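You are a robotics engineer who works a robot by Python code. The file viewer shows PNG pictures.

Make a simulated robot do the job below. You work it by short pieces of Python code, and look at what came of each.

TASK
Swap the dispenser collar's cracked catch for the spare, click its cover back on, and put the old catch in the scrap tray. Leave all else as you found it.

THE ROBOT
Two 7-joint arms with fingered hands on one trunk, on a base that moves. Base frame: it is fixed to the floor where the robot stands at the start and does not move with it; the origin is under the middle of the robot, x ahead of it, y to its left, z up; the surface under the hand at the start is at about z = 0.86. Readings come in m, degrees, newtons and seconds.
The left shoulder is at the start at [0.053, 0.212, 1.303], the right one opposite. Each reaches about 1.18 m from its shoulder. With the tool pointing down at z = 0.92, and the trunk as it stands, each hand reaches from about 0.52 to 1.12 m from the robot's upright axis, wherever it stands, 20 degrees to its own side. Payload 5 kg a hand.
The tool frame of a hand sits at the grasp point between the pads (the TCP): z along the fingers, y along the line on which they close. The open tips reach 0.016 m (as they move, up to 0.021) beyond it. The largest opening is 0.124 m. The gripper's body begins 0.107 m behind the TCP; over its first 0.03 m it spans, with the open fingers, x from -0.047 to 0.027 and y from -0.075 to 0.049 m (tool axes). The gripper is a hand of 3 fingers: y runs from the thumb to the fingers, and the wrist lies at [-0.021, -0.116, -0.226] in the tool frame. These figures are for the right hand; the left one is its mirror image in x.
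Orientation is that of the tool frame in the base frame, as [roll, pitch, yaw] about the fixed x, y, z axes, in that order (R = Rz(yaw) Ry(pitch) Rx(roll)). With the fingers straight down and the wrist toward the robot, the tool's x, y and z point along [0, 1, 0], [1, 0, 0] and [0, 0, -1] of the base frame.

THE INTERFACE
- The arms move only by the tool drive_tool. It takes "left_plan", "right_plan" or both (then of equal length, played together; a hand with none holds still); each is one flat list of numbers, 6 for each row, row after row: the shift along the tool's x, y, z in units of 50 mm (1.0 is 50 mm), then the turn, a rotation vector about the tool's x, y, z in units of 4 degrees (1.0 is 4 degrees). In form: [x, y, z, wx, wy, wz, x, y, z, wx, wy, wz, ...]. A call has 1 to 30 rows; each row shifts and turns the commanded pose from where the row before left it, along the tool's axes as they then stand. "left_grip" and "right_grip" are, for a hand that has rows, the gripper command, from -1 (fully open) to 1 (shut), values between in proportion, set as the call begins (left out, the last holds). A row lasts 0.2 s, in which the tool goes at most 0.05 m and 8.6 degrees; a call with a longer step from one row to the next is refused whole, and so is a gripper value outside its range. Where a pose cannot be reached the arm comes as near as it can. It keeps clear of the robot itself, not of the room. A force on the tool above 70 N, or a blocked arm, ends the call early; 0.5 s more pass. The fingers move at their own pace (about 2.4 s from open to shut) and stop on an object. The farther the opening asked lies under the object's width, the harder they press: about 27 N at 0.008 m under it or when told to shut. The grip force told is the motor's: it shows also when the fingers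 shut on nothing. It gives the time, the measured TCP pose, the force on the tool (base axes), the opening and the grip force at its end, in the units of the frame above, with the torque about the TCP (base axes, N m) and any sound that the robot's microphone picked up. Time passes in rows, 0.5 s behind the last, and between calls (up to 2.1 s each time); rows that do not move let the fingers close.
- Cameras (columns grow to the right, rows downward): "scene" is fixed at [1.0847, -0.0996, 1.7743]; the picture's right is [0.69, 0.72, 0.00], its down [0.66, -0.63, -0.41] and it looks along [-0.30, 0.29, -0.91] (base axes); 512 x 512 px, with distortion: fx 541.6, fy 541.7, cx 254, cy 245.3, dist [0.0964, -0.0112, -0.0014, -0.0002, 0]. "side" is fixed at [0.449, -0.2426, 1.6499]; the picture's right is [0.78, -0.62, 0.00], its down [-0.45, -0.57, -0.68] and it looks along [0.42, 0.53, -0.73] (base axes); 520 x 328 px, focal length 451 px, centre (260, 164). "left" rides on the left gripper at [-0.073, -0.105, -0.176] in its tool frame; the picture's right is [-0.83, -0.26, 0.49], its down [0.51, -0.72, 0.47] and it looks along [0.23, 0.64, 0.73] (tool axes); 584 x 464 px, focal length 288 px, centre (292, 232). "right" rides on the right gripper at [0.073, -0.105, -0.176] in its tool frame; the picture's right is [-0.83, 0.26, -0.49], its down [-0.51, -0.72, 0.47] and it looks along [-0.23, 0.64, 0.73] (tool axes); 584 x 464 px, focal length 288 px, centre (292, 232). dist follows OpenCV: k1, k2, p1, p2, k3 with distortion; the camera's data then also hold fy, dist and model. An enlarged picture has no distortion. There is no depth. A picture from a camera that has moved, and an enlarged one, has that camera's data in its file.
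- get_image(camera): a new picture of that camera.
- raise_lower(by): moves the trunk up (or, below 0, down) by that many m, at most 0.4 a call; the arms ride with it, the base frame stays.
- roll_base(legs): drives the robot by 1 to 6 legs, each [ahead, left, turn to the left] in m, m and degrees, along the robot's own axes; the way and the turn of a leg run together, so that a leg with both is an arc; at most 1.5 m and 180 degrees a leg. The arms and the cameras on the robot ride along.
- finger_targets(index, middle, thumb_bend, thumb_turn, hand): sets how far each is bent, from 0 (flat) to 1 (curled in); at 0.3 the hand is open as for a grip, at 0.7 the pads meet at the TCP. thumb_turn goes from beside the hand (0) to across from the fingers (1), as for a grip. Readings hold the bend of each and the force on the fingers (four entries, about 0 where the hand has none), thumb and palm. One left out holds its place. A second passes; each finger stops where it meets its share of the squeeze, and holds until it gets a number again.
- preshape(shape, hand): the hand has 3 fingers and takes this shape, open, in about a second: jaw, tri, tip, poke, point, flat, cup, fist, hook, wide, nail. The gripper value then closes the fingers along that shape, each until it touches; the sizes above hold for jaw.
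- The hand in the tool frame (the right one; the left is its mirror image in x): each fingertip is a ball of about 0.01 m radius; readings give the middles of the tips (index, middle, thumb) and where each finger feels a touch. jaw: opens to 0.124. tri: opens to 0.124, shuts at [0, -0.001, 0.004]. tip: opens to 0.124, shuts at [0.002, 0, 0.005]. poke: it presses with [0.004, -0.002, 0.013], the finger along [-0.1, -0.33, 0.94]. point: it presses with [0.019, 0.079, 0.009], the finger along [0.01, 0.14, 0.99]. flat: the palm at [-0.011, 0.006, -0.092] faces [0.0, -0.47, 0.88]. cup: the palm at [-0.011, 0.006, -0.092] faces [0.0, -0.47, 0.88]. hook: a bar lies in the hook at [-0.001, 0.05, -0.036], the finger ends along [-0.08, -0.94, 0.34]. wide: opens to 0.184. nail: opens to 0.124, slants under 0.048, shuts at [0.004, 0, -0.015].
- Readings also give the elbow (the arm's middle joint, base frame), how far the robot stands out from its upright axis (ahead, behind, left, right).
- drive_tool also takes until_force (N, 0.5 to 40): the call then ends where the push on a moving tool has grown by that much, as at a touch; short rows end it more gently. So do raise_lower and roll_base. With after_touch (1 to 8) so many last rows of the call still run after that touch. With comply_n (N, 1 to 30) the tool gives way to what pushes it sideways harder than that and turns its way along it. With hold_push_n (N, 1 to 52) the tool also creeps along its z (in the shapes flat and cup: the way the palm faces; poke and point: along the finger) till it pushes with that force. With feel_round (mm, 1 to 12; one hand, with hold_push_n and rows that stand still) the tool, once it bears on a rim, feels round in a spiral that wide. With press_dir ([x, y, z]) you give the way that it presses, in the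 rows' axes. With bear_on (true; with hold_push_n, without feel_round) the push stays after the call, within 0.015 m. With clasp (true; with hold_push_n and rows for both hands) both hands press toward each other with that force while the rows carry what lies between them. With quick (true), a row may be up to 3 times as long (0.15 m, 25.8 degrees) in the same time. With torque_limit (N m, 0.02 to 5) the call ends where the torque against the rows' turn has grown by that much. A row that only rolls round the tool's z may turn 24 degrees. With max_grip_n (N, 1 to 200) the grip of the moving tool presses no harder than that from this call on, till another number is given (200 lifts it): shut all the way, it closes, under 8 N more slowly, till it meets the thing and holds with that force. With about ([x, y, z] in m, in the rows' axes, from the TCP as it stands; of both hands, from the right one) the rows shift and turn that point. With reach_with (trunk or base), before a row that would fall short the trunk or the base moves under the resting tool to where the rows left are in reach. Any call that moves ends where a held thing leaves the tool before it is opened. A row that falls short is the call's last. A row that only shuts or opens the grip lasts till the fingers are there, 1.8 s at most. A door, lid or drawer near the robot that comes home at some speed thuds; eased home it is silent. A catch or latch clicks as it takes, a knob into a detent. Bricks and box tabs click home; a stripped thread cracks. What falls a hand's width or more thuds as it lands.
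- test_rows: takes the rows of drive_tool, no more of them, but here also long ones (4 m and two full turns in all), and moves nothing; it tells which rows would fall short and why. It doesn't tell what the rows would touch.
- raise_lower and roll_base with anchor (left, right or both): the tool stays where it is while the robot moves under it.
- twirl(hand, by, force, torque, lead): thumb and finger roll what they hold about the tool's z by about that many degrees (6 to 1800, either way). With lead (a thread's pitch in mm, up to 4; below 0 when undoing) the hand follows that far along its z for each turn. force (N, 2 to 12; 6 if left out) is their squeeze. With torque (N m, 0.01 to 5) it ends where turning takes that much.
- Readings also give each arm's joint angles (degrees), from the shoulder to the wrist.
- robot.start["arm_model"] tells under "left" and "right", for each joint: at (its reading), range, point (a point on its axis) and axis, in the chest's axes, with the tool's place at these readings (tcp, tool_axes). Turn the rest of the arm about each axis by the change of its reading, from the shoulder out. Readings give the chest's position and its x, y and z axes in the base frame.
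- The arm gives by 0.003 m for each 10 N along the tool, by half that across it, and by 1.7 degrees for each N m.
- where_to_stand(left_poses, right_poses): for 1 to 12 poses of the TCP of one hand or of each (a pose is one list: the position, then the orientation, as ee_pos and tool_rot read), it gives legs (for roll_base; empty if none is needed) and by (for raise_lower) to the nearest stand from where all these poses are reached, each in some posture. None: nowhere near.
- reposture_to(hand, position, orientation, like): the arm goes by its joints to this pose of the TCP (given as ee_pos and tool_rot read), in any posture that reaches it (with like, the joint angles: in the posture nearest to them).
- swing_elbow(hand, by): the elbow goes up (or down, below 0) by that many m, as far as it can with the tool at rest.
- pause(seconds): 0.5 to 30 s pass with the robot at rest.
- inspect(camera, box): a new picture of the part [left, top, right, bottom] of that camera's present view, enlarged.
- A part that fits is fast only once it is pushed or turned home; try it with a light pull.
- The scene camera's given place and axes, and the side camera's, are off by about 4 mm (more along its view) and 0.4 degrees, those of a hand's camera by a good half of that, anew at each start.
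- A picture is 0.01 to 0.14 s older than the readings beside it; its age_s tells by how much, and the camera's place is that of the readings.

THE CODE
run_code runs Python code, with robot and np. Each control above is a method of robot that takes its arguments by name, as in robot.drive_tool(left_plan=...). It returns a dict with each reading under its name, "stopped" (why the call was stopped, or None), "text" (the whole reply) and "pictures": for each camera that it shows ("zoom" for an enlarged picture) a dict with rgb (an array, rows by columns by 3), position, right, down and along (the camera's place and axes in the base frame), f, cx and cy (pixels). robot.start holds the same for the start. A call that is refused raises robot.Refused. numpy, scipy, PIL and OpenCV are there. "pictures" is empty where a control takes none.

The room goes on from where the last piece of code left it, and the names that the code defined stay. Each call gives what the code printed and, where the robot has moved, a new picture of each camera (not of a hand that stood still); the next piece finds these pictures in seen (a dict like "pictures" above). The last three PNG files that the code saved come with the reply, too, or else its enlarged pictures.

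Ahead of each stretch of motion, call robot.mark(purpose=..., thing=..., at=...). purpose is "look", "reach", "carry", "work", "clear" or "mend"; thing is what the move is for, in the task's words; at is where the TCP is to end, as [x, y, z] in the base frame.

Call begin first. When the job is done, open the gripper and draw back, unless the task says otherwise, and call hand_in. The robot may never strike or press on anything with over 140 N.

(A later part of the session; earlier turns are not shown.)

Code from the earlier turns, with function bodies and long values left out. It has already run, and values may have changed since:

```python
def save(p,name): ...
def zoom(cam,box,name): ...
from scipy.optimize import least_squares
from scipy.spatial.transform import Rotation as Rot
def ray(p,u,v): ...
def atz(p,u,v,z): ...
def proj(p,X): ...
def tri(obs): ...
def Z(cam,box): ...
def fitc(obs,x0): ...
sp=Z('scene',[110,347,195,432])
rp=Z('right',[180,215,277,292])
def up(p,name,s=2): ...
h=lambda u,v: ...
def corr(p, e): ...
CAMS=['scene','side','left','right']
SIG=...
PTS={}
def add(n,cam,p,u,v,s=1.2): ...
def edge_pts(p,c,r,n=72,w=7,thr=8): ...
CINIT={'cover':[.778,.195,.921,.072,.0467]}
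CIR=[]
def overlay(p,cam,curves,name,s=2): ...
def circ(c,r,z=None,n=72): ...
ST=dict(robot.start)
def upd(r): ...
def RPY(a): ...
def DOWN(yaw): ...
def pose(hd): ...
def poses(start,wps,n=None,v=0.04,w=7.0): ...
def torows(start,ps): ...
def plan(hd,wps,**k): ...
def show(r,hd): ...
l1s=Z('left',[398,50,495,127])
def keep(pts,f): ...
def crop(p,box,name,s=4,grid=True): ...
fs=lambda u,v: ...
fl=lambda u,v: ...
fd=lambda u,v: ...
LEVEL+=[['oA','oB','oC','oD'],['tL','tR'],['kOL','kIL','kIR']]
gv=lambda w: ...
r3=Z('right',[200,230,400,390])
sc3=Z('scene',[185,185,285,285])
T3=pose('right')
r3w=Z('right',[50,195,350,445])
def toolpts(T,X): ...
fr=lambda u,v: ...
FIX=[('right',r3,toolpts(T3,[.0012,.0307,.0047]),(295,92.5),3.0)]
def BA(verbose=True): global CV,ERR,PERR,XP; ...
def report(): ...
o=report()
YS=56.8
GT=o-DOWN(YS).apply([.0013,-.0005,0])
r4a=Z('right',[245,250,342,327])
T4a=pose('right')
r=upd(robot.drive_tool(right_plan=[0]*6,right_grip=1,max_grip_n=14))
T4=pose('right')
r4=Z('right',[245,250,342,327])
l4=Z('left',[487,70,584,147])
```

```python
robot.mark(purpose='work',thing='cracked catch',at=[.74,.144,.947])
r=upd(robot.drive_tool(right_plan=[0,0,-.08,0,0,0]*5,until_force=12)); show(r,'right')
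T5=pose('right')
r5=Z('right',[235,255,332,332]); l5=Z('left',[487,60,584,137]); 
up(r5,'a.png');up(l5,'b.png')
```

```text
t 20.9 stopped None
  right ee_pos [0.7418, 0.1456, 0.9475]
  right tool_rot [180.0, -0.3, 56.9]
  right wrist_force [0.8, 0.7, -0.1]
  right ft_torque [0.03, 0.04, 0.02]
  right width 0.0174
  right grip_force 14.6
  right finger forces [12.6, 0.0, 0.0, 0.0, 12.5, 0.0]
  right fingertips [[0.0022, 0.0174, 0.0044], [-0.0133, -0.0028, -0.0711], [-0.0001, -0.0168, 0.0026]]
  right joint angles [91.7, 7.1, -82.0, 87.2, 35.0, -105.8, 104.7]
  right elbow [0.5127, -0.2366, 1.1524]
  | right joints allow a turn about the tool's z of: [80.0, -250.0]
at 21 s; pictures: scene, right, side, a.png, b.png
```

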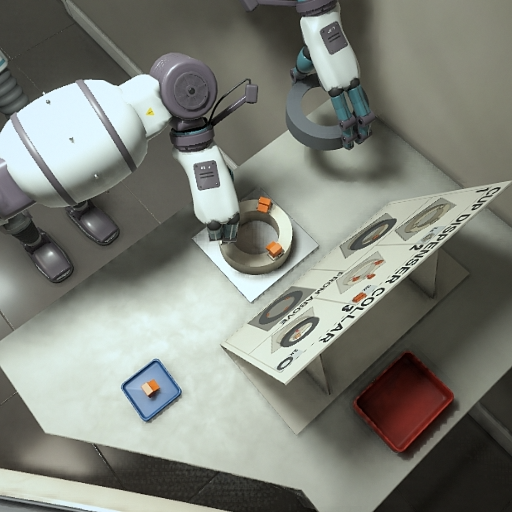

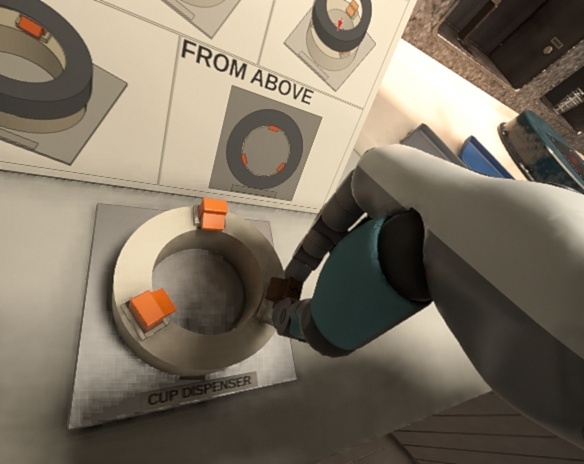

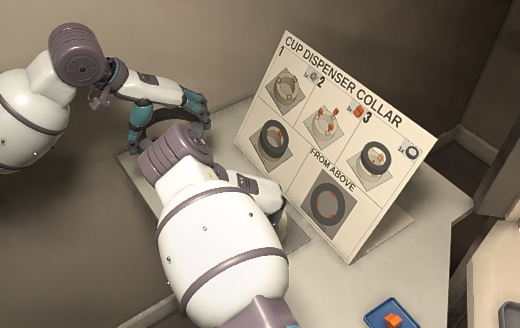

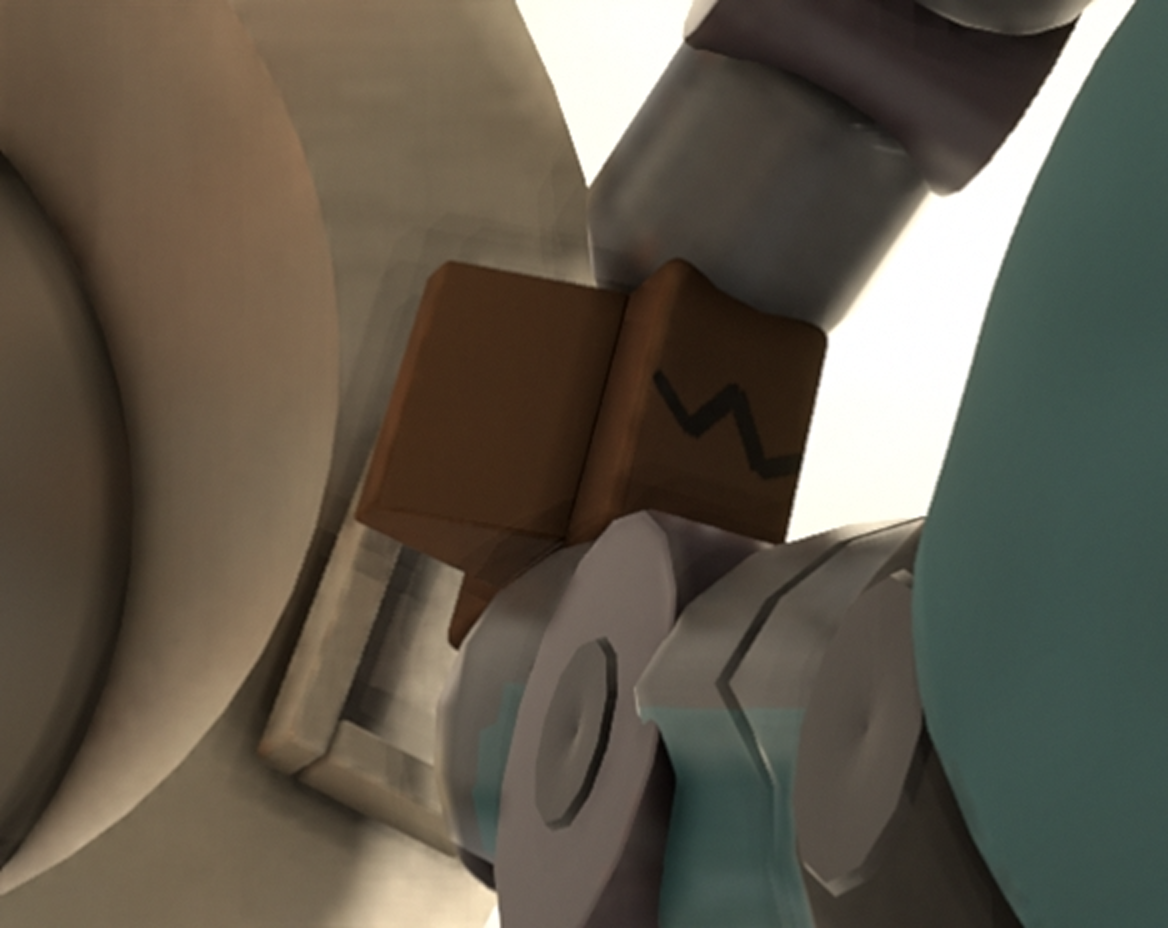

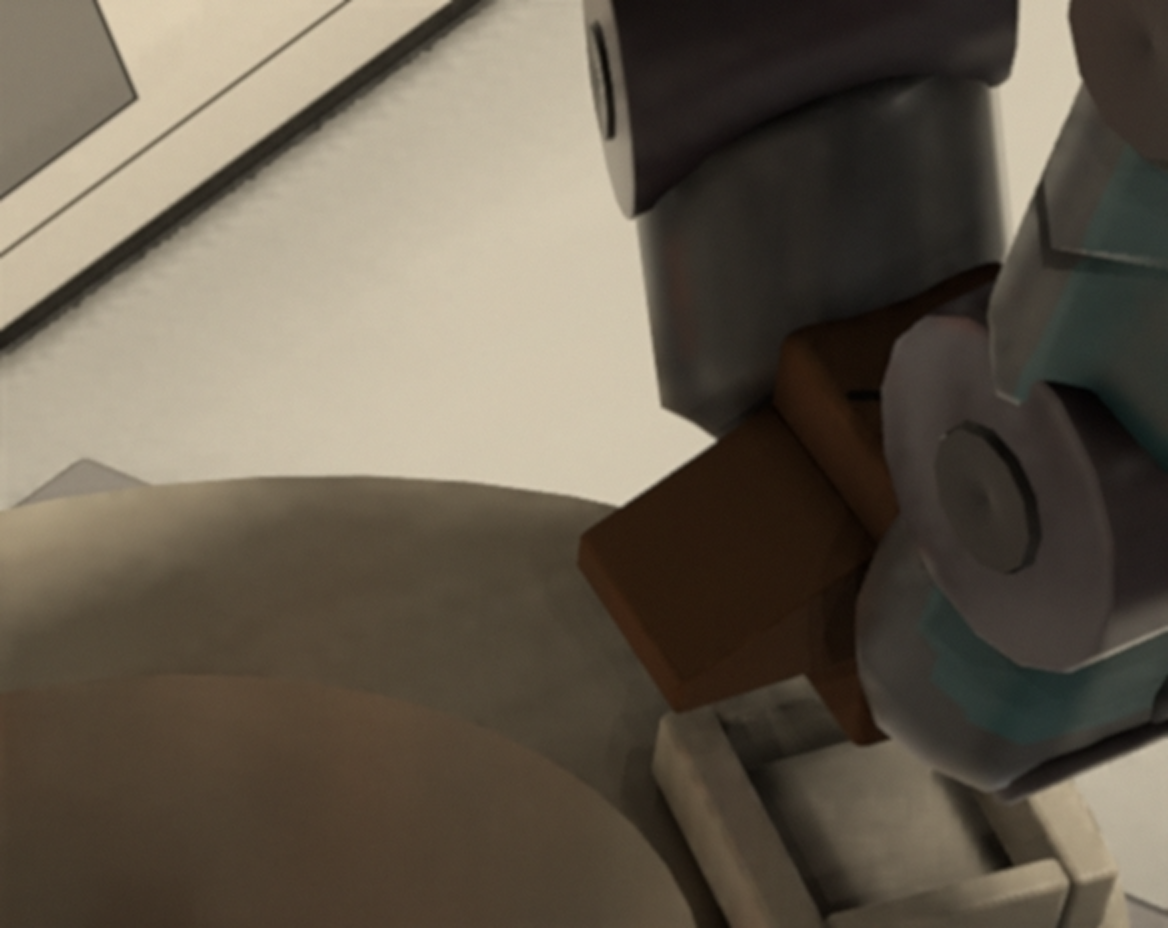

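```python
PARK=np.array([.785,-.02,.883]); YP=82
robot.mark(purpose='carry',thing='cracked catch',at=[.785,-.02,.883])
r=upd(robot.drive_tool(right_plan=plan('right',[([.757,.07,.948],DOWN(68)),([.782,-.012,.918],DOWN(YP)),(PARK+[0,0,.009],DOWN(YP))],v=.035)))
print(r['right_ee_pos'],r['right_wrist_force'])
r=upd(robot.drive_tool(right_plan=[0,0,.04,0,0,0]*7,until_force=2.5)); show(r,'right')
r6=Z('right',[245,250,342,327]); sd6=Z('side',[300,250,420,328]); up(r6,'a.png')
```

```text
[0.7858, -0.0206, 0.8946] [-0.3, 0.9, -0.1]
t 24.9 stopped stopped in row 7 (right hand): the force on the tool changed by as much as was asked; the commanded pose now lies on the row's line, as far along as the tool got
  right ee_pos [0.7855, -0.0218, 0.8815]
  right tool_rot [179.9, 0.2, 82.0]
  right wrist_force [-0.2, -0.8, -0.2]
  right ft_torque [-0.03, -0.04, 0.0]
  right width 0.0167
  right grip_force 13.9
  right finger forces [11.8, 0.1, 0.1, 0.0, 12.1, 0.0]
  right fingertips [[0.001, 0.0184, 0.0049], [-0.0133, -0.0028, -0.0711], [-0.0001, -0.0168, 0.0026]]
  right joint angles [89.6, 29.4, -85.2, 95.9, 34.4, -77.8, 79.6]
  right elbow [0.4559, -0.4141, 1.1481]
  | right joints allow a turn about the tool's z of: [110.0, -220.0]
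  | stopped in row 7 (right hand): the force on the tool changed by as much as was asked; the commanded pose now lies on the row's line, as far along as the tool got
at 25 s; pictures: scene, right, side, a.png
```

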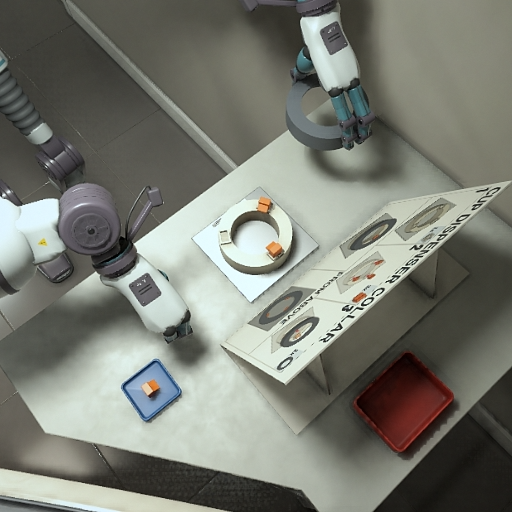

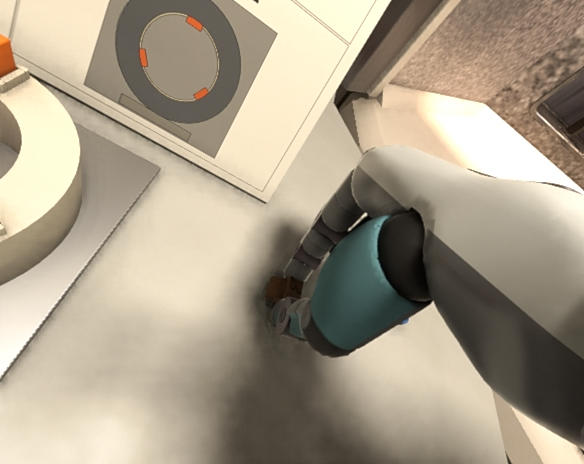

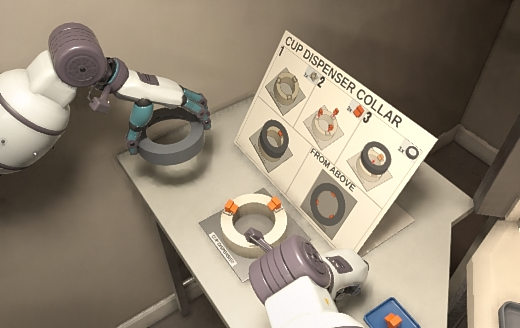

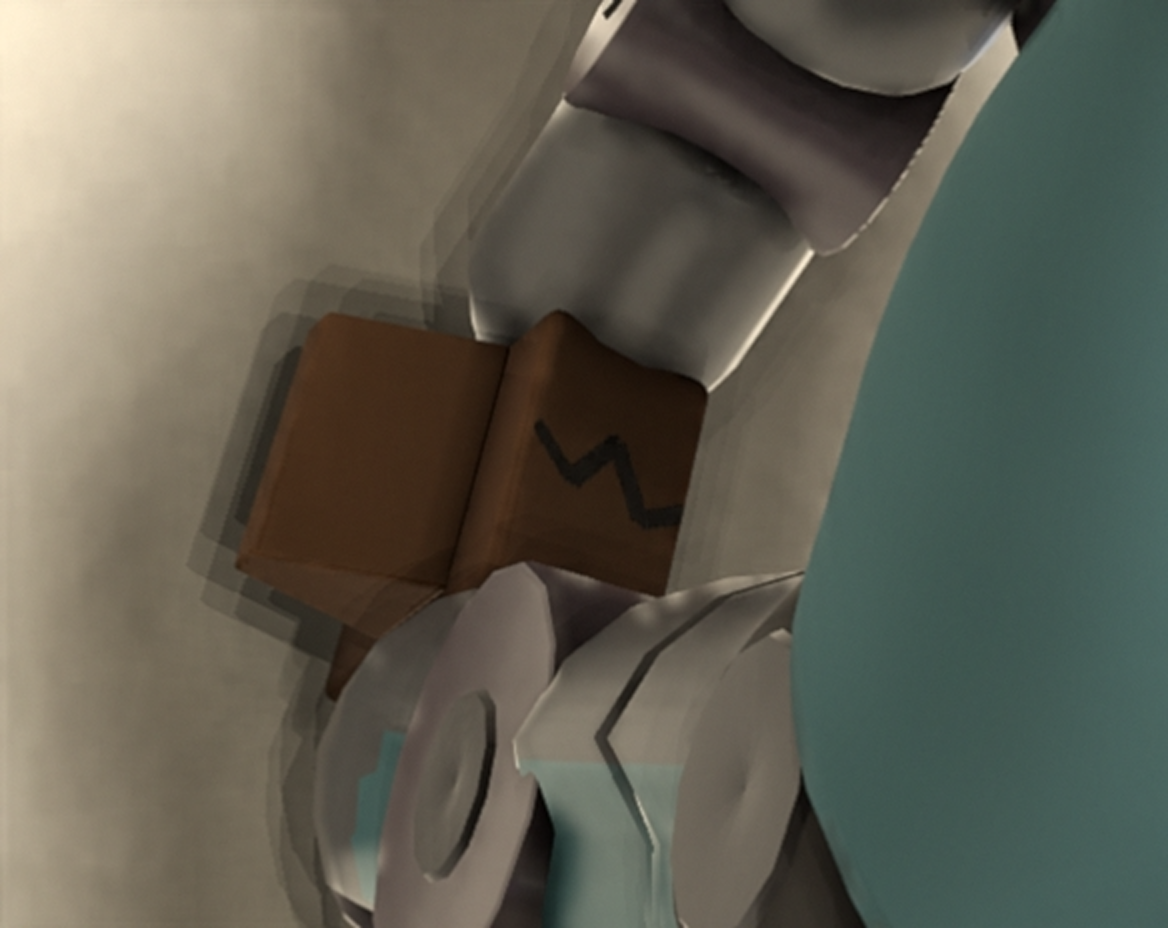

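```python
PARKED=pose('right')
cs_=lambda p,c:corr(p,ERR[c])
spc,rpc,lsc=cs_(sp,'scene'),cs_(rp,'right'),cs_(l1s,'left')
for n,a,b,c in [('W',(74,243),(310,405),(545,130)),('N',(272,79),(98,265),(318,393)),('E',(423,275),(232,87),(37,328)),('S',(215,436),(428,224),(248,104))]:
    print(n,tri([(spc,*a),(rpc,*b),(lsc,*c)]))
sd7=Z('side',[350,273,437,328]); up(sd7,'a.png')
S=np.mean([XP['s%d'%i] for i in range(4)],0); print(S)
overlay(sd7,'side',[np.array([XP['s%d'%i] for i in range(6)])],'a.png')
sc7=Z('scene',[190,200,276,286]); crop(sc7,(140,150,290,300),'b.png',6)
l7=Z('left',[487,80,584,157]); crop(l7,(300,200,584,420),'c.png',4)
```

```text
W (array([ 0.8054, -0.148 ,  0.8699]), [0.0021, 0.0028, 0.0023])
N (array([ 0.8109, -0.0804,  0.8701]), [0.0008, 0.0008, 0.0005])
E (array([ 0.8794, -0.0866,  0.8705]), [0.0013, 0.0009, 0.0016])
S (array([ 0.8715, -0.1545,  0.8702]), [0.0023, 0.0007, 0.0029])
[ 0.8424 -0.1207  0.8867]
at 25 s; pictures: a.png, b.png, c.png
```

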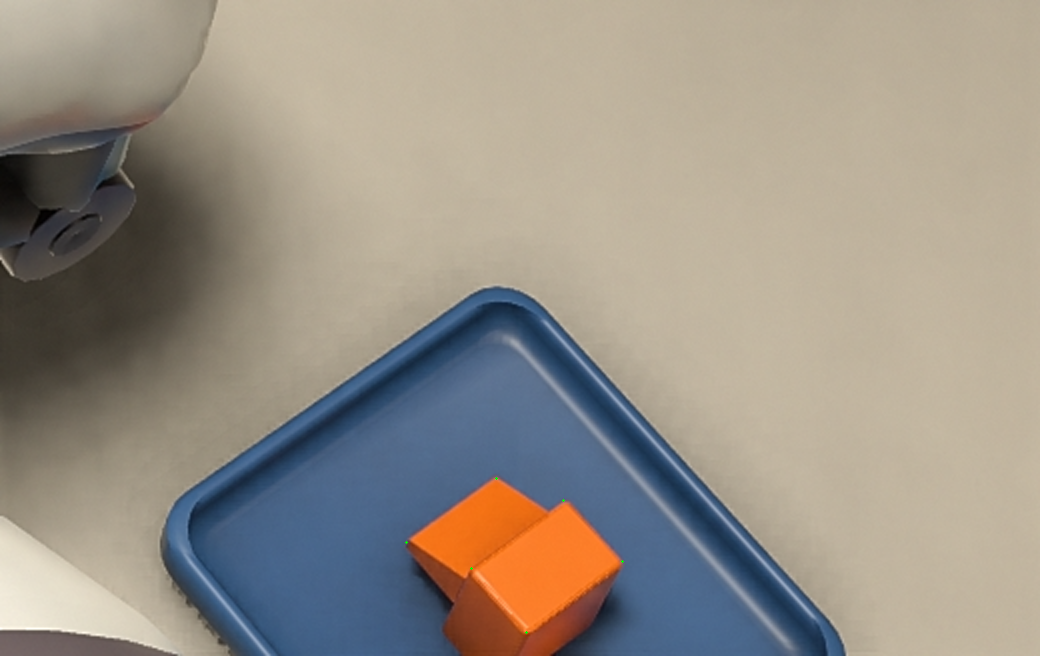

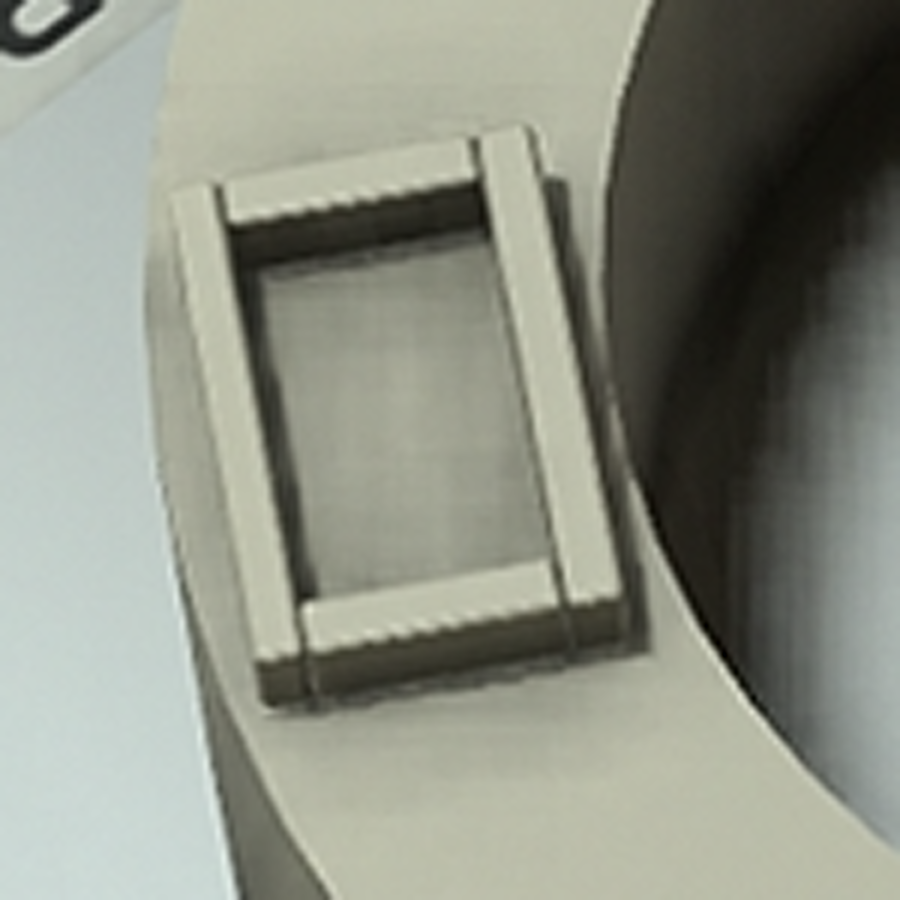

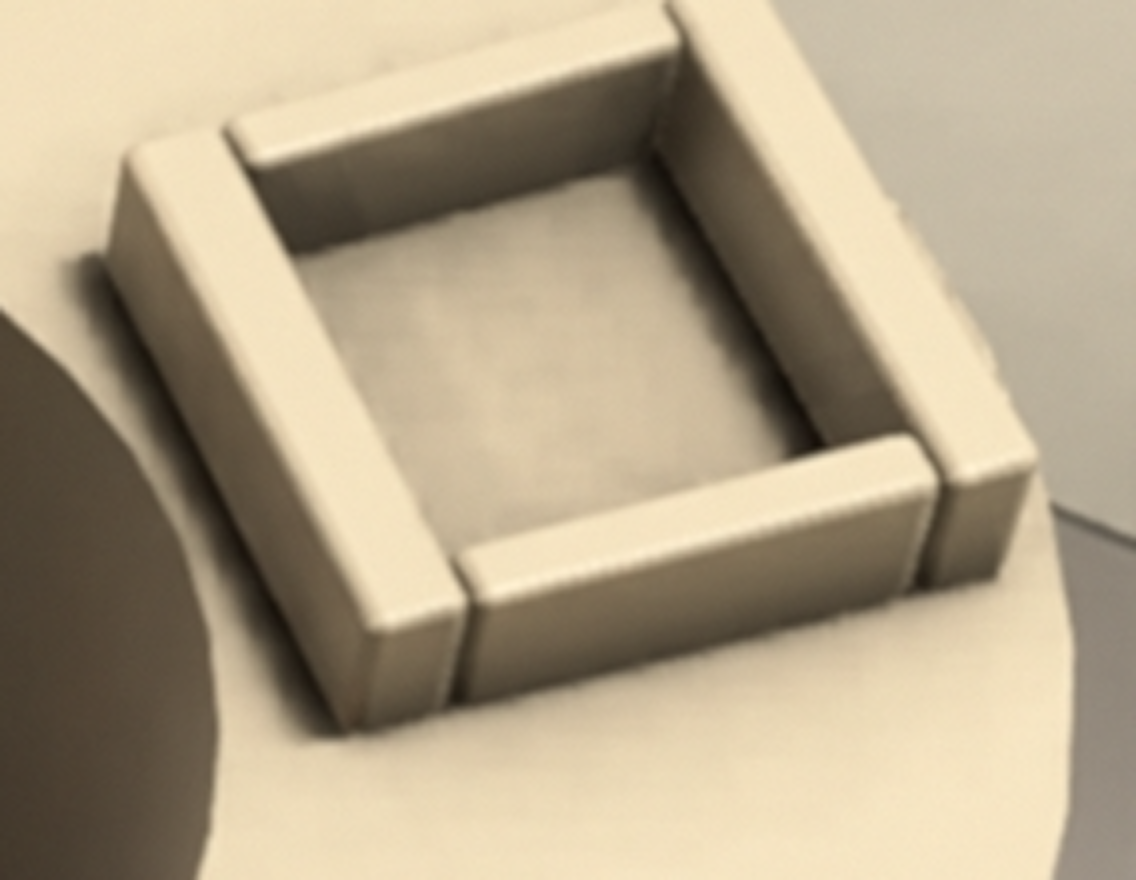

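```python
robot.mark(purpose='clear',thing='cracked catch',at=[float(PARKED[0][0]),float(PARKED[0][1]),.915])
r=upd(robot.drive_tool(right_plan=[0]*6,right_grip=gv(.034)))
r7=Z('right',[245,250,342,327])
YG=82.0
GS=S-DOWN(YG).apply([.001,0.0,0]); GS[2]=S[2]-.0018
robot.mark(purpose='reach',thing='spare catch',at=[float(x) for x in GS])
p0,R0=pose('right')
r=upd(robot.drive_tool(right_plan=plan('right',[(p0+[0,0,.026],R0),(p0+[.02,-.035,.043],DOWN(YG)),(GS+[0,0,.028],DOWN(YG))],v=.028))); show(r,'right')
T8=pose('right'); r8=Z('right',[225,260,322,337]); 
overlay(r8,'right',[np.array([XP['s%d'%i] for i in range(6)])],'a.png')
sc8=Z('scene',[135,305,221,391]); up(sc8,'b.png')
```

```text
t 28.7 stopped None
  right ee_pos [0.8427, -0.1216, 0.9143]
  right tool_rot [179.7, -0.1, 82.2]
  right wrist_force [-0.2, -0.2, -0.4]
  right ft_torque [-0.01, -0.01, 0.04]
  right width 0.0356
  right grip_force 0.1
  right finger forces [0.0, 0.0, 0.0, 0.0, 0.0, 0.0]
  right fingertips [[0.0014, 0.0269, 0.0046], [-0.0128, -0.0038, -0.0562], [0.0007, -0.0276, 0.0031]]
  right joint angles [91.6, 36.0, -82.2, 91.0, 40.0, -70.9, 69.3]
  right elbow [0.4405, -0.461, 1.1738]
  | right joints allow a turn about the tool's z of: [130.0, -160.0]
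at 29 s; pictures: scene, right, side, a.png, b.png
```

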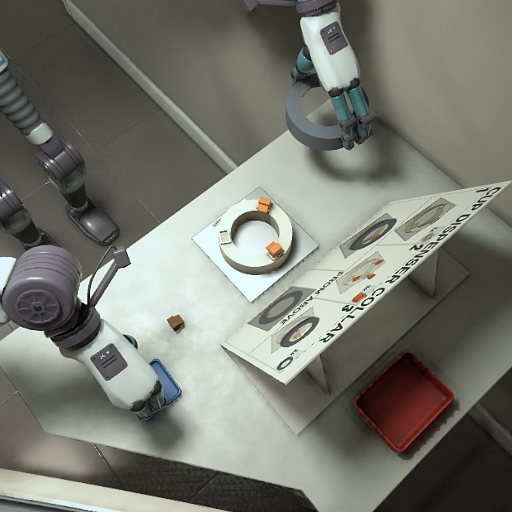

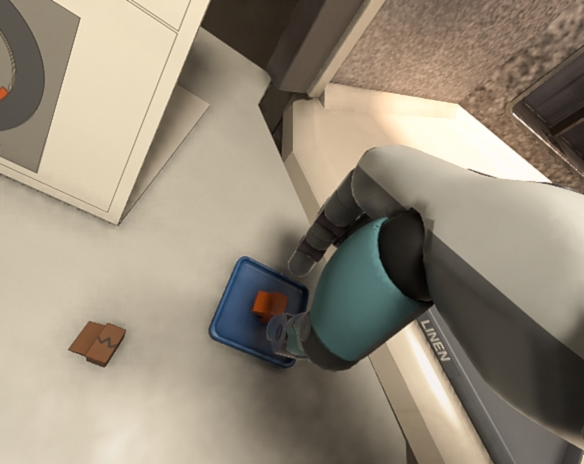

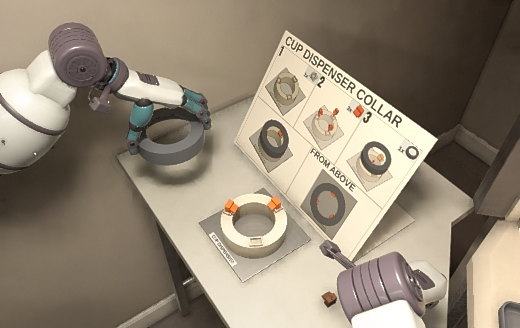

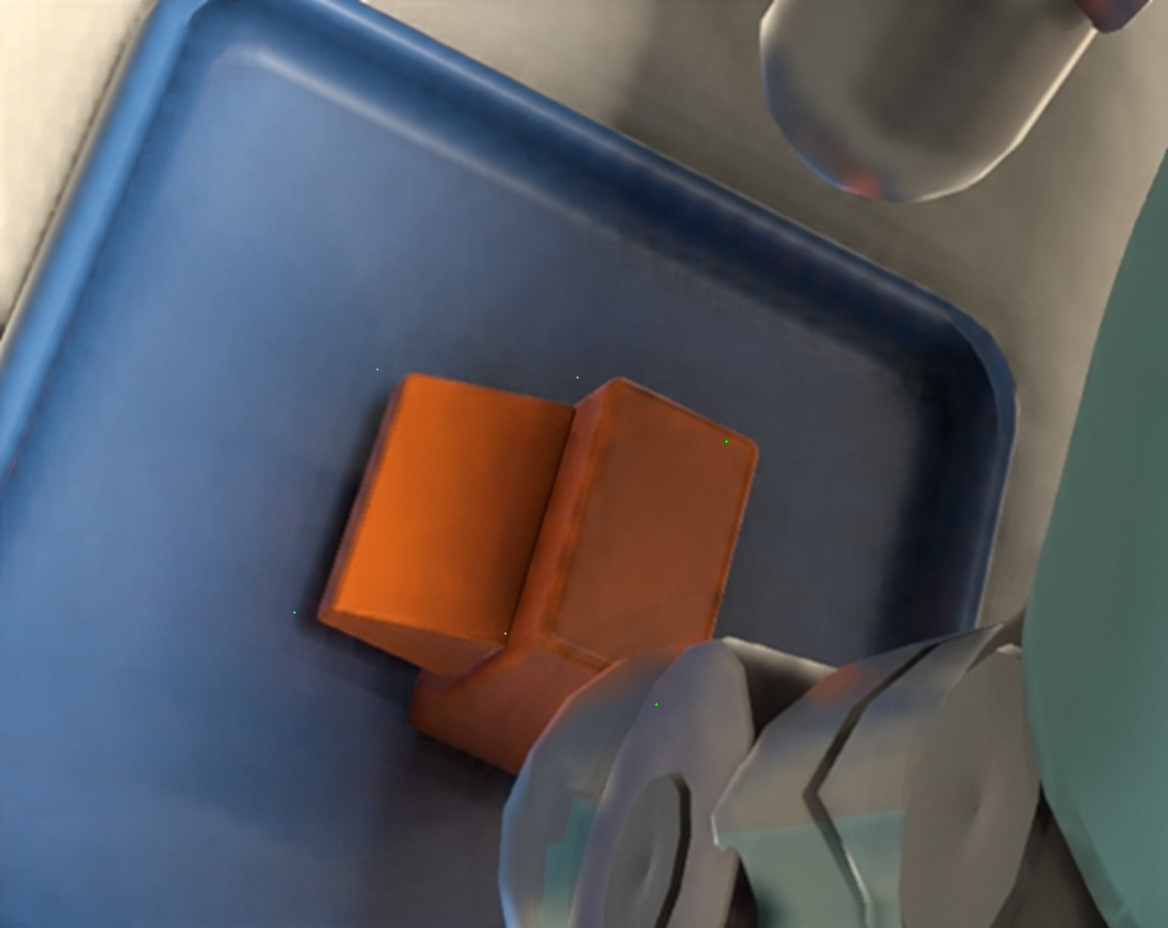

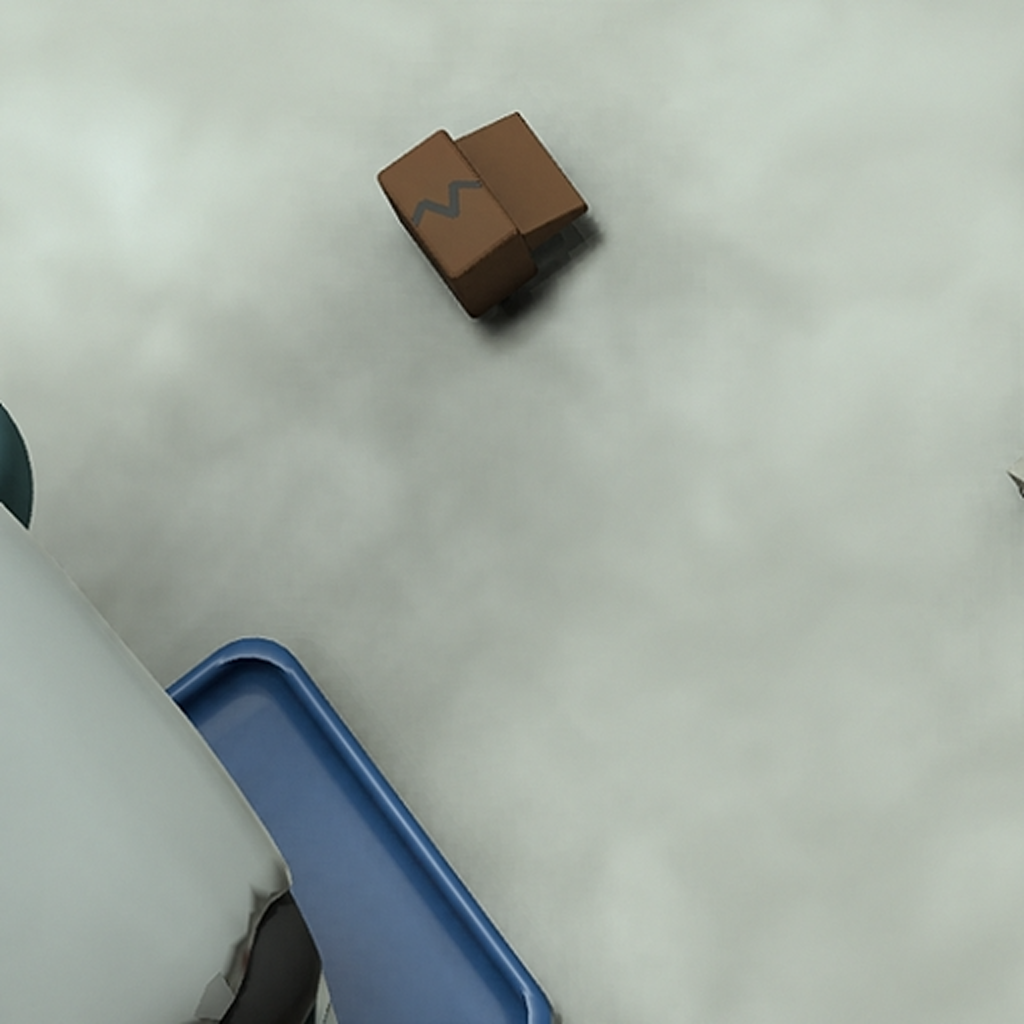

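```python
for n,uv in [('s1',(759,444)),('s2',(619,375)),('s3',(548,641)),('s4',(333,612)),('s5',(412,373))]: add(n,'right',r8,uv[0]/2,uv[1]/2,2)
for n,uv in [('s0',(526,633)),('s1',(622,561)),('s2',(567,501)),('s3',(471,569)),('s4',(407,542)),('s5',(497,477))]: add(n,'side',sd7,uv[0]/2,uv[1]/2,1.2)
f7=lambda u,v:(140+u/6,150+v/6); g7=lambda u,v:(300+u/4,200+v/4)
for n,a,b in [('iA',(228,224),(905,430)),('iB',(482,178),(452,550)),('iC',(555,560),(250,172)),('iD',(298,603),(683,42))]:
    add(n,'scene',sc7,*f7(*a),.8); add(n,'left',l7,*g7(*b),2)
LEVEL[-1]+=['iA','iB','iC','iD']
for n,uv in [('oA',(630,697)),('oC',(555,340)),('oD',(706,428)),('tL',(238,578)),('tR',(328,333)),('kIL',(270,742))]: add(n,'right',r4a,uv[0]/2,uv[1]/2,2.5)
BA(); o=report()
def camfull(p,c): return corr(p,ERR[c]+PERR.get((c,)+tuple(np.round(p['position'],4)),0))
mounts=[(T[1].inv().apply(p['position']-T[0]),T[1].inv()*Rot.from_matrix(np.stack([p['right'],p['down'],p['along']],1))) for T,p in [(T3,r3),(T4a,r4a),(T4,r4),(T5,r5),(PARKED,r6),(T8,r8)]]
MP=np.mean([m[0] for m in mounts],0); MR=Rot.concatenate([m[1] for m in mounts]).mean()
print(np.array([m[0] for m in mounts]),[round(np.degrees((MR.inv()*m[1]).magnitude()),2) for m in mounts])
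def intool(p):
    q=dict(p); q['position']=MP; q['right'],q['down'],q['along']=MR.as_matrix().T
    return corr(q,ERR['right'])
def w2t(p,X):
    a=camfull(p,'right'); b=intool(p)
    Xc=(np.atleast_2d(X)-a['position'])@np.stack([a['right'],a['down'],a['along']],1)
    return b['position']+Xc@np.stack([b['right'],b['down'],b['along']],0)
S=np.mean([XP['s%d'%i] for i in range(4)],0)
print('spare',S,'in tool',w2t(r8,S),T8[1].inv().apply(S-T8[0]))
print('old in tool before grip',w2t(r4a,o))
tv=XP['s1']+XP['s2']+XP['s5']-XP['s0']-XP['s3']-XP['s4']; print(np.degrees(np.arctan2(tv[1],tv[0]))+90)
K=np.mean([XP[n] for n in ['iA','iB','iC','iD']],0); print('socket',K,np.linalg.norm(XP['iA']-XP['iB']),np.linalg.norm(XP['iC']-XP['iB']))
```

```text
rms 0.67271041633214 2
scene [-2.153  -3.4645 -5.3314] [ 0.1833 -0.4858  0.528 ]
side [ 0.2943 -0.2717  1.4456] [ 0.1163 -0.2182  0.0077]
left [0.4216 0.4066 1.1048] [ 0.1219 -0.0461  0.0607]
right [-0.9279 -1.2876  1.7307] [-0.0573  0.01    0.0676]
left [0.5098 0.3428 1.2347] [ 0.2414 -0.1953 -0.0255] [ 0.0768  0.0649 -0.0181]
left [0.6027 0.3589 1.1739] [-0.1686  0.0023  0.0382] [ 0.0009 -0.019  -0.0061]
left [0.6038 0.3591 1.1742] [ 0.4972  0.0901 -0.5987] [0.009  0.0939 0.0191]
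left [0.6441 0.176  1.1499] [-0.4868  0.1831  0.6645] [-0.0325 -0.1603  0.032 ]
right [ 0.5898 -0.0796  1.2951] [0.4058 0.0724 0.3781] [-0.0281  0.113   0.027 ]
right [0.6931 0.2609 1.1041] [0.1443 0.4667 0.2692] [-0.0237  0.0221  0.026 ]
right [0.6943 0.2624 1.1424] [ 0.3881 -0.4115 -0.5161] [-0.0026 -0.0445 -0.0478]
right [ 0.7485 -0.0359  1.0888] [-0.9957 -0.1875 -0.0322] [ 0.0124 -0.0755  0.0243]
pNR [0.683  0.1115 0.8668]
pFR [0.8506 0.1019 0.8669]
pFL [0.8607 0.2698 0.8663]
pNL [0.6924 0.2795 0.8672]
bBR [0.8689 0.0134 0.8651]
bTR [1.0182 0.0037 1.1278]
bTL [1.0401 0.4191 1.128 ]
bBL [0.894  0.43   0.8698]
foot [1.0586 0.0037 0.8644]
s0 [ 0.8329 -0.1267  0.8867]
s1 [ 0.8522 -0.1282  0.8868]
s2 [ 0.8531 -0.117   0.8866]
s3 [ 0.834  -0.1155  0.8867]
s4 [ 0.8355 -0.1048  0.8755]
s5 [ 0.8535 -0.1064  0.8756]
oA [0.7302 0.1451 0.9294]
oB [0.7361 0.1547 0.9294]
oC [0.7526 0.1441 0.9294]
oD [0.7463 0.1344 0.9293]
tL [0.7428 0.1631 0.9189]
tR [0.7576 0.1535 0.919 ]
kOL [0.7253 0.1445 0.9136]
kIL [0.7349 0.16   0.9136]
kIR [0.7576 0.145  0.9136]
iA [0.7289 0.1451 0.9137]
iB [0.7358 0.1558 0.9137]
iC [0.7536 0.1441 0.9134]
iD [0.7466 0.1334 0.9136]
{'cover': array([0.7715, 0.1904, 0.9343, 0.0714, 0.0457]), 'collar': array([0.7718, 0.1912, 0.9079, 0.0667, 0.0436])}
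  outlier pFL left [-0.9453 -2.6252]
  outlier pNL left [0.0981 2.4064]
  outlier kIL right [ 0.5928 -2.7161]
old top centre [0.7413 0.1446 0.9294]
width 0.01949655923598854 56.785406849165106
thick 0.01140093899448362 57.48269518295512
0.05567679371204958 56.79352695066164
[[ 0.073  -0.106  -0.1753]
 [ 0.0727 -0.1032 -0.1763]
 [ 0.0727 -0.1036 -0.1762]
 [ 0.0723 -0.1044 -0.1774]
 [ 0.0727 -0.1063 -0.1759]
 [ 0.0724 -0.104  -0.1749]] [np.float64(0.14), np.float64(0.04), np.float64(0.08), np.float64(0.08), np.float64(0.14), np.float64(0.17)]
spare [ 0.8431 -0.1218  0.8867] in tool [[-0.001   0.0004  0.0258]] [-0.0002  0.0002  0.0276]
old in tool before grip [[ 0.0013 -0.0005 -0.0019]]
85.17992658484386
socket [0.7413 0.1446 0.9136] 0.012706239500588455 0.021277502184471345
at 29 s; pictures: none, as the robot has not moved
```

```python
d=np.array([-.0021,0.0,.0278])
rows=[]
for f,g in zip([.4,.4,.2,0],[.2,.35,.3,.15]): rows+=[d[0]*f/.05,d[1]*f/.05,d[2]*g/.05,0,0,0]
r=upd(robot.drive_tool(right_plan=rows,right_grip=gv(.031)))
print(r['right_ee_pos'],r['right_tool_rot'],r['right_wrist_force'],r['right_finger forces'])
r9a=Z('right',[245,250,342,327])
r=upd(robot.drive_tool(right_plan=[0]*6,right_grip=1,max_grip_n=14)); show(r,'right')
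r9=Z('right',[245,250,342,327]); up(r9a,'a.png'); up(r9,'b.png')
```

```text
[0.8412, -0.123, 0.8839] [179.8, 0.0, 82.1] [-0.5, 0.0, 0.3] [0.1, 0.1, 0.1, 0.0, 0.0, 0.1]
t 31.5 stopped None
  right ee_pos [0.8412, -0.123, 0.884]
  right tool_rot [179.8, 0.0, 82.2]
  right wrist_force [-0.5, 0.1, -0.2]
  right ft_torque [0.01, 0.01, -0.05]
  right width 0.0158
  right grip_force 13.8
  right finger forces [12.4, 0.0, 0.0, 0.1, 12.5, 0.1]
  right fingertips [[0.0028, 0.0157, 0.0048], [-0.0124, -0.0038, -0.0636], [0.0, -0.0191, 0.0023]]
  right joint angles [90.2, 35.8, -83.4, 89.9, 38.5, -68.8, 70.3]
  right elbow [0.4389, -0.4603, 1.1634]
  | right joints allow a turn about the tool's z of: [140.0, -160.0]
at 31 s; pictures: scene, right, side, a.png, b.png
```

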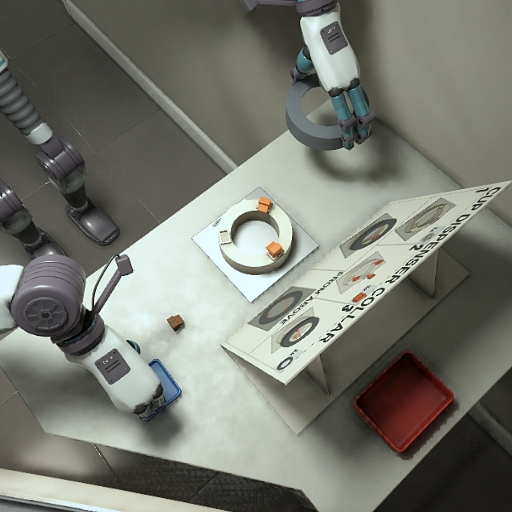

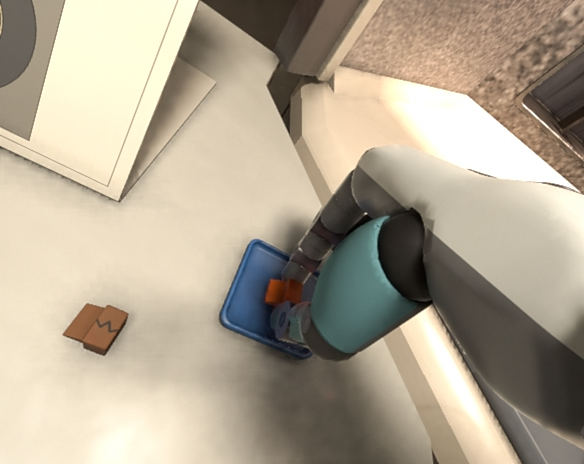

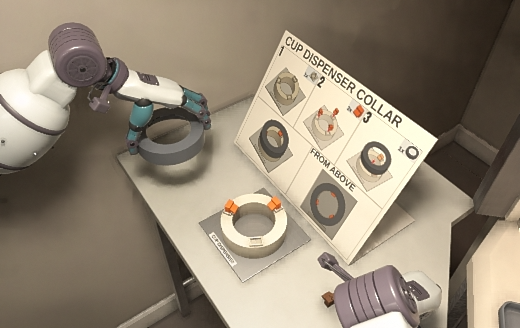

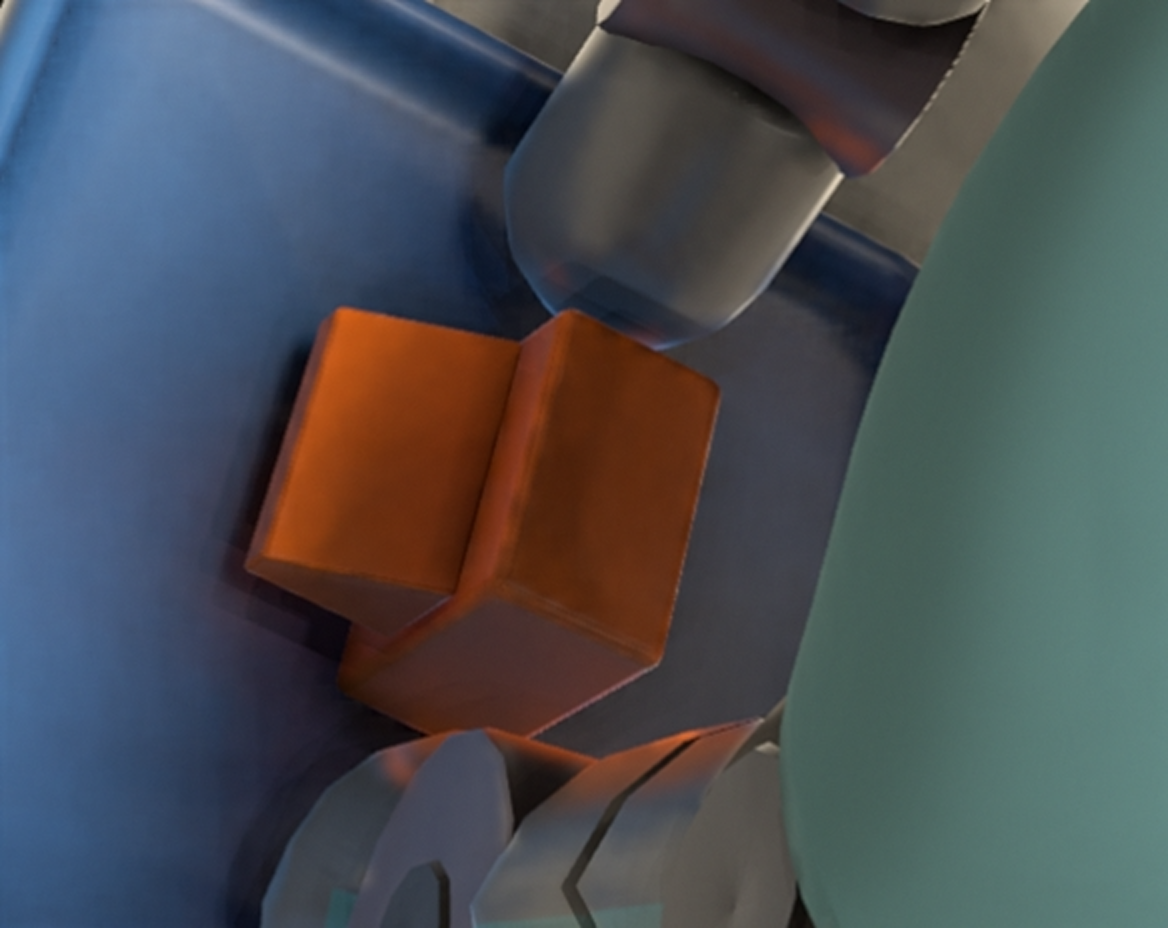

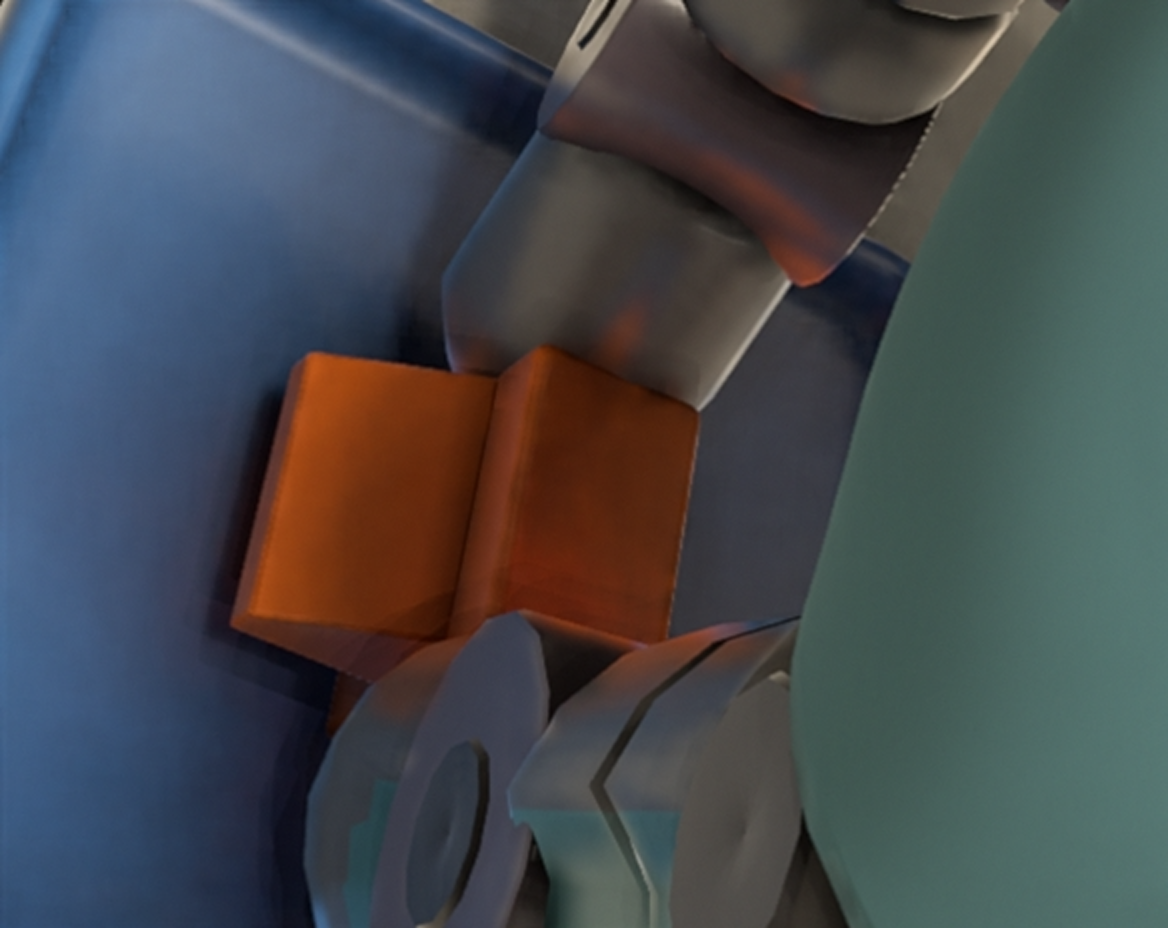

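```python
# model in catch frame (x to tongue, y left, z up; origin top centre), calibrated on the upright view
q=intool(r9a)
picksA={'D':(721,388),'C':(574,308),'B':(497,583),'A':(659,664),'tf':(339,307),'tn':(265,555),'tnb':(245,567),'rf':(520,342),'rn':(456,594),'bot':(338,685)}
M0={'D':(-.0057,-.0097,0),'C':(.0057,-.0097,0),'B':(.0057,.0097,0),'A':(-.0057,.0097,0),'tf':(.0172,-.0089,-.0107),'tn':(.0172,.0089,-.0107),'tnb':(.0172,.0089,-.0127),'rf':(.006,-.0089,-.004),'rn':(.006,.0089,-.004),'bot':(.0057,.0097,-.0217)}
FL=Rot.from_euler('x',180,degrees=True)
def fitpose(q,picks,M,x0,prior=None):
    def res(x):
        R=FL*Rot.from_rotvec(np.radians(x[3:]))
        r=[(proj(q,x[:3]+R.apply(M[k]))[0]-np.array(v)/2) for k,v in picks.items()]
        if prior is not None: r.append((x-x0)/prior)
        return np.concatenate(r)
    s=least_squares(res,x0,x_scale=[.001]*3+[1]*3); return s.x,s.fun
xa,f=fitpose(q,picksA,M0,np.array([.001,0,-.002,0,0,3.]),np.array([.01,.01,.0003,.1,.1,5])); print(xa,f.round(1))
Ra=FL*Rot.from_rotvec(np.radians(xa[3:]))
M={}
for k,v in picksA.items():
    X=xa[:3]+Ra.apply(M0[k]); oo,dd=ray(q,v[0]/2,v[1]/2); Y=oo+dd*((X-oo)@dd); M[k]=Ra.inv().apply(Y-xa[:3])
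picksB={'D':(700,410),'C':(543,346),'tf':(309,352),'tn':(250,611),'tnb':(230,624),'rf':(497,376),'rn':(446,638),'bot':(328,728)}
xb,f=fitpose(intool(r9),picksB,M,xa,np.array([.01,.01,.001,3,3,10])); print('spare in hand',xb,f.round(1))
picksO={'D':(706,428),'C':(555,340),'A':(630,697),'tf':(328,333),'tnb':(221,587),'rf':(506,376),'rn':(426,623)}
xo,f=fitpose(intool(r4a),picksO,M,xa*[1,1,1,0,0,0],np.array([.01,.01,.0003,.1,.1,10])); print('old seated',xo,f.round(1))
picksO2={'D':(709,389),'C':(562,309),'tf':(329,313),'tnb':(235,566),'rf':(509,347),'rn':(447,586),'bot':(326,697)}
xo2,f=fitpose(intool(r6),picksO2,M,xa,np.array([.01,.01,.001,3,3,10])); print('old in hand',xo2,f.round(1))
```

```text
[ 0.0002  0.0031 -0.0011 -0.025   0.0625  3.1047] [ 0.4 -1.  -2.1  0.7  1.1  2.2  1.1  0.3 -3.7 -1.6 -4.6 -1.4 -1.6 -2.3
  5.9 -0.5  5.  -0.2 -1.1  3.  -0.1  0.3  2.8 -0.3  0.6  0. ]
spare in hand [ 0.0004  0.0007 -0.0006 -0.1046  0.4687  6.8754] [-1.   0.6  1.9 -2.2  0.2 -0.4  0.1  0.1  0.2 -0.4 -1.5  0.6 -0.6  1.1
  0.6  0.4  0.  -0.2  0.6 -0.   0.1  0.4]
old seated [ 0.0008  0.0005 -0.0008  0.0244  0.039   0.4547] [-0.1 -0.4  2.3  0.1  0.   2.1 -1.4 -0.8 -1.3  0.4 -0.5 -1.5  1.1 -0.3
  0.1 -0.3  1.2  0.2  0.4  0. ]
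old in hand [ 0.0008  0.0032 -0.0009  3.852   0.769   1.6141] [ 0.2  1.   0.2 -0.5 -0.7  0.3 -0.  -0.2 -0.2 -0.8  0.   0.5  0.5 -0.3
  0.1  0.   0.2  1.3  0.2 -0.1]
at 31 s; pictures: none, as the robot has not moved
```

```python
YI=56.8-(xb[5]-xo[5])
TI=np.array([.7403,.1442,.9276])+DOWN(56.8).apply(xo[:3])-DOWN(YI).apply(xb[:3]); print(YI,TI)
p0,R0=pose('right')
s=pose('right')
ps=poses(s,[(p0+[0,.002,.022],R0),(np.array([.80,-.02,.955]),DOWN(70)),(np.array([.748,.115,.957]),DOWN(YI+1.5)),(TI+[0,0,.012],DOWN(YI))],v=.03)
pl=torows(s,ps); print(len(ps),robot.test_rows(right_plan=pl)['text'])
robot.mark(purpose='carry',thing='spare catch',at=[float(x) for x in TI])
r=upd(robot.drive_tool(right_plan=pl)); show(r,'right')
T10=pose('right'); r10=Z('right',[245,250,342,327]); r10w=Z('right',[50,175,350,435]); l10=Z('left',[487,70,584,147])
up(r10,'a.png');up(l10,'b.png');up(r10w,'c.png')
```

```text
50.37932572053219 [0.7403 0.1448 0.9278]
13 every row is in reach
right fingertips at the last pose, as now bent (base frame): [[0.755, 0.138, 0.936], [0.729, 0.138, 1.005], [0.727, 0.157, 0.938]]
t 34.6 stopped None
  right ee_pos [0.7407, 0.1443, 0.9411]
  right tool_rot [-179.9, 0.0, 50.1]
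  right wrist_force [0.4, 0.3, 0.3]
  right ft_torque [-0.03, 0.04, 0.03]
  right width 0.0155
  right grip_force 14.4
  right finger forces [12.2, 0.0, 0.0, 0.0, 12.2, 0.1]
  right fingertips [[0.0042, 0.0155, 0.0049], [-0.012, -0.0017, -0.0705], [0.0008, -0.0195, 0.0031]]
  right joint angles [93.7, 5.5, -84.6, 84.5, 38.7, -107.8, 111.7]
  right elbow [0.5125, -0.2219, 1.163]
  | right joints allow a turn about the tool's z of: [70.0, -260.0]
at 35 s; pictures: scene, right, side, a.png, b.png, c.png
```

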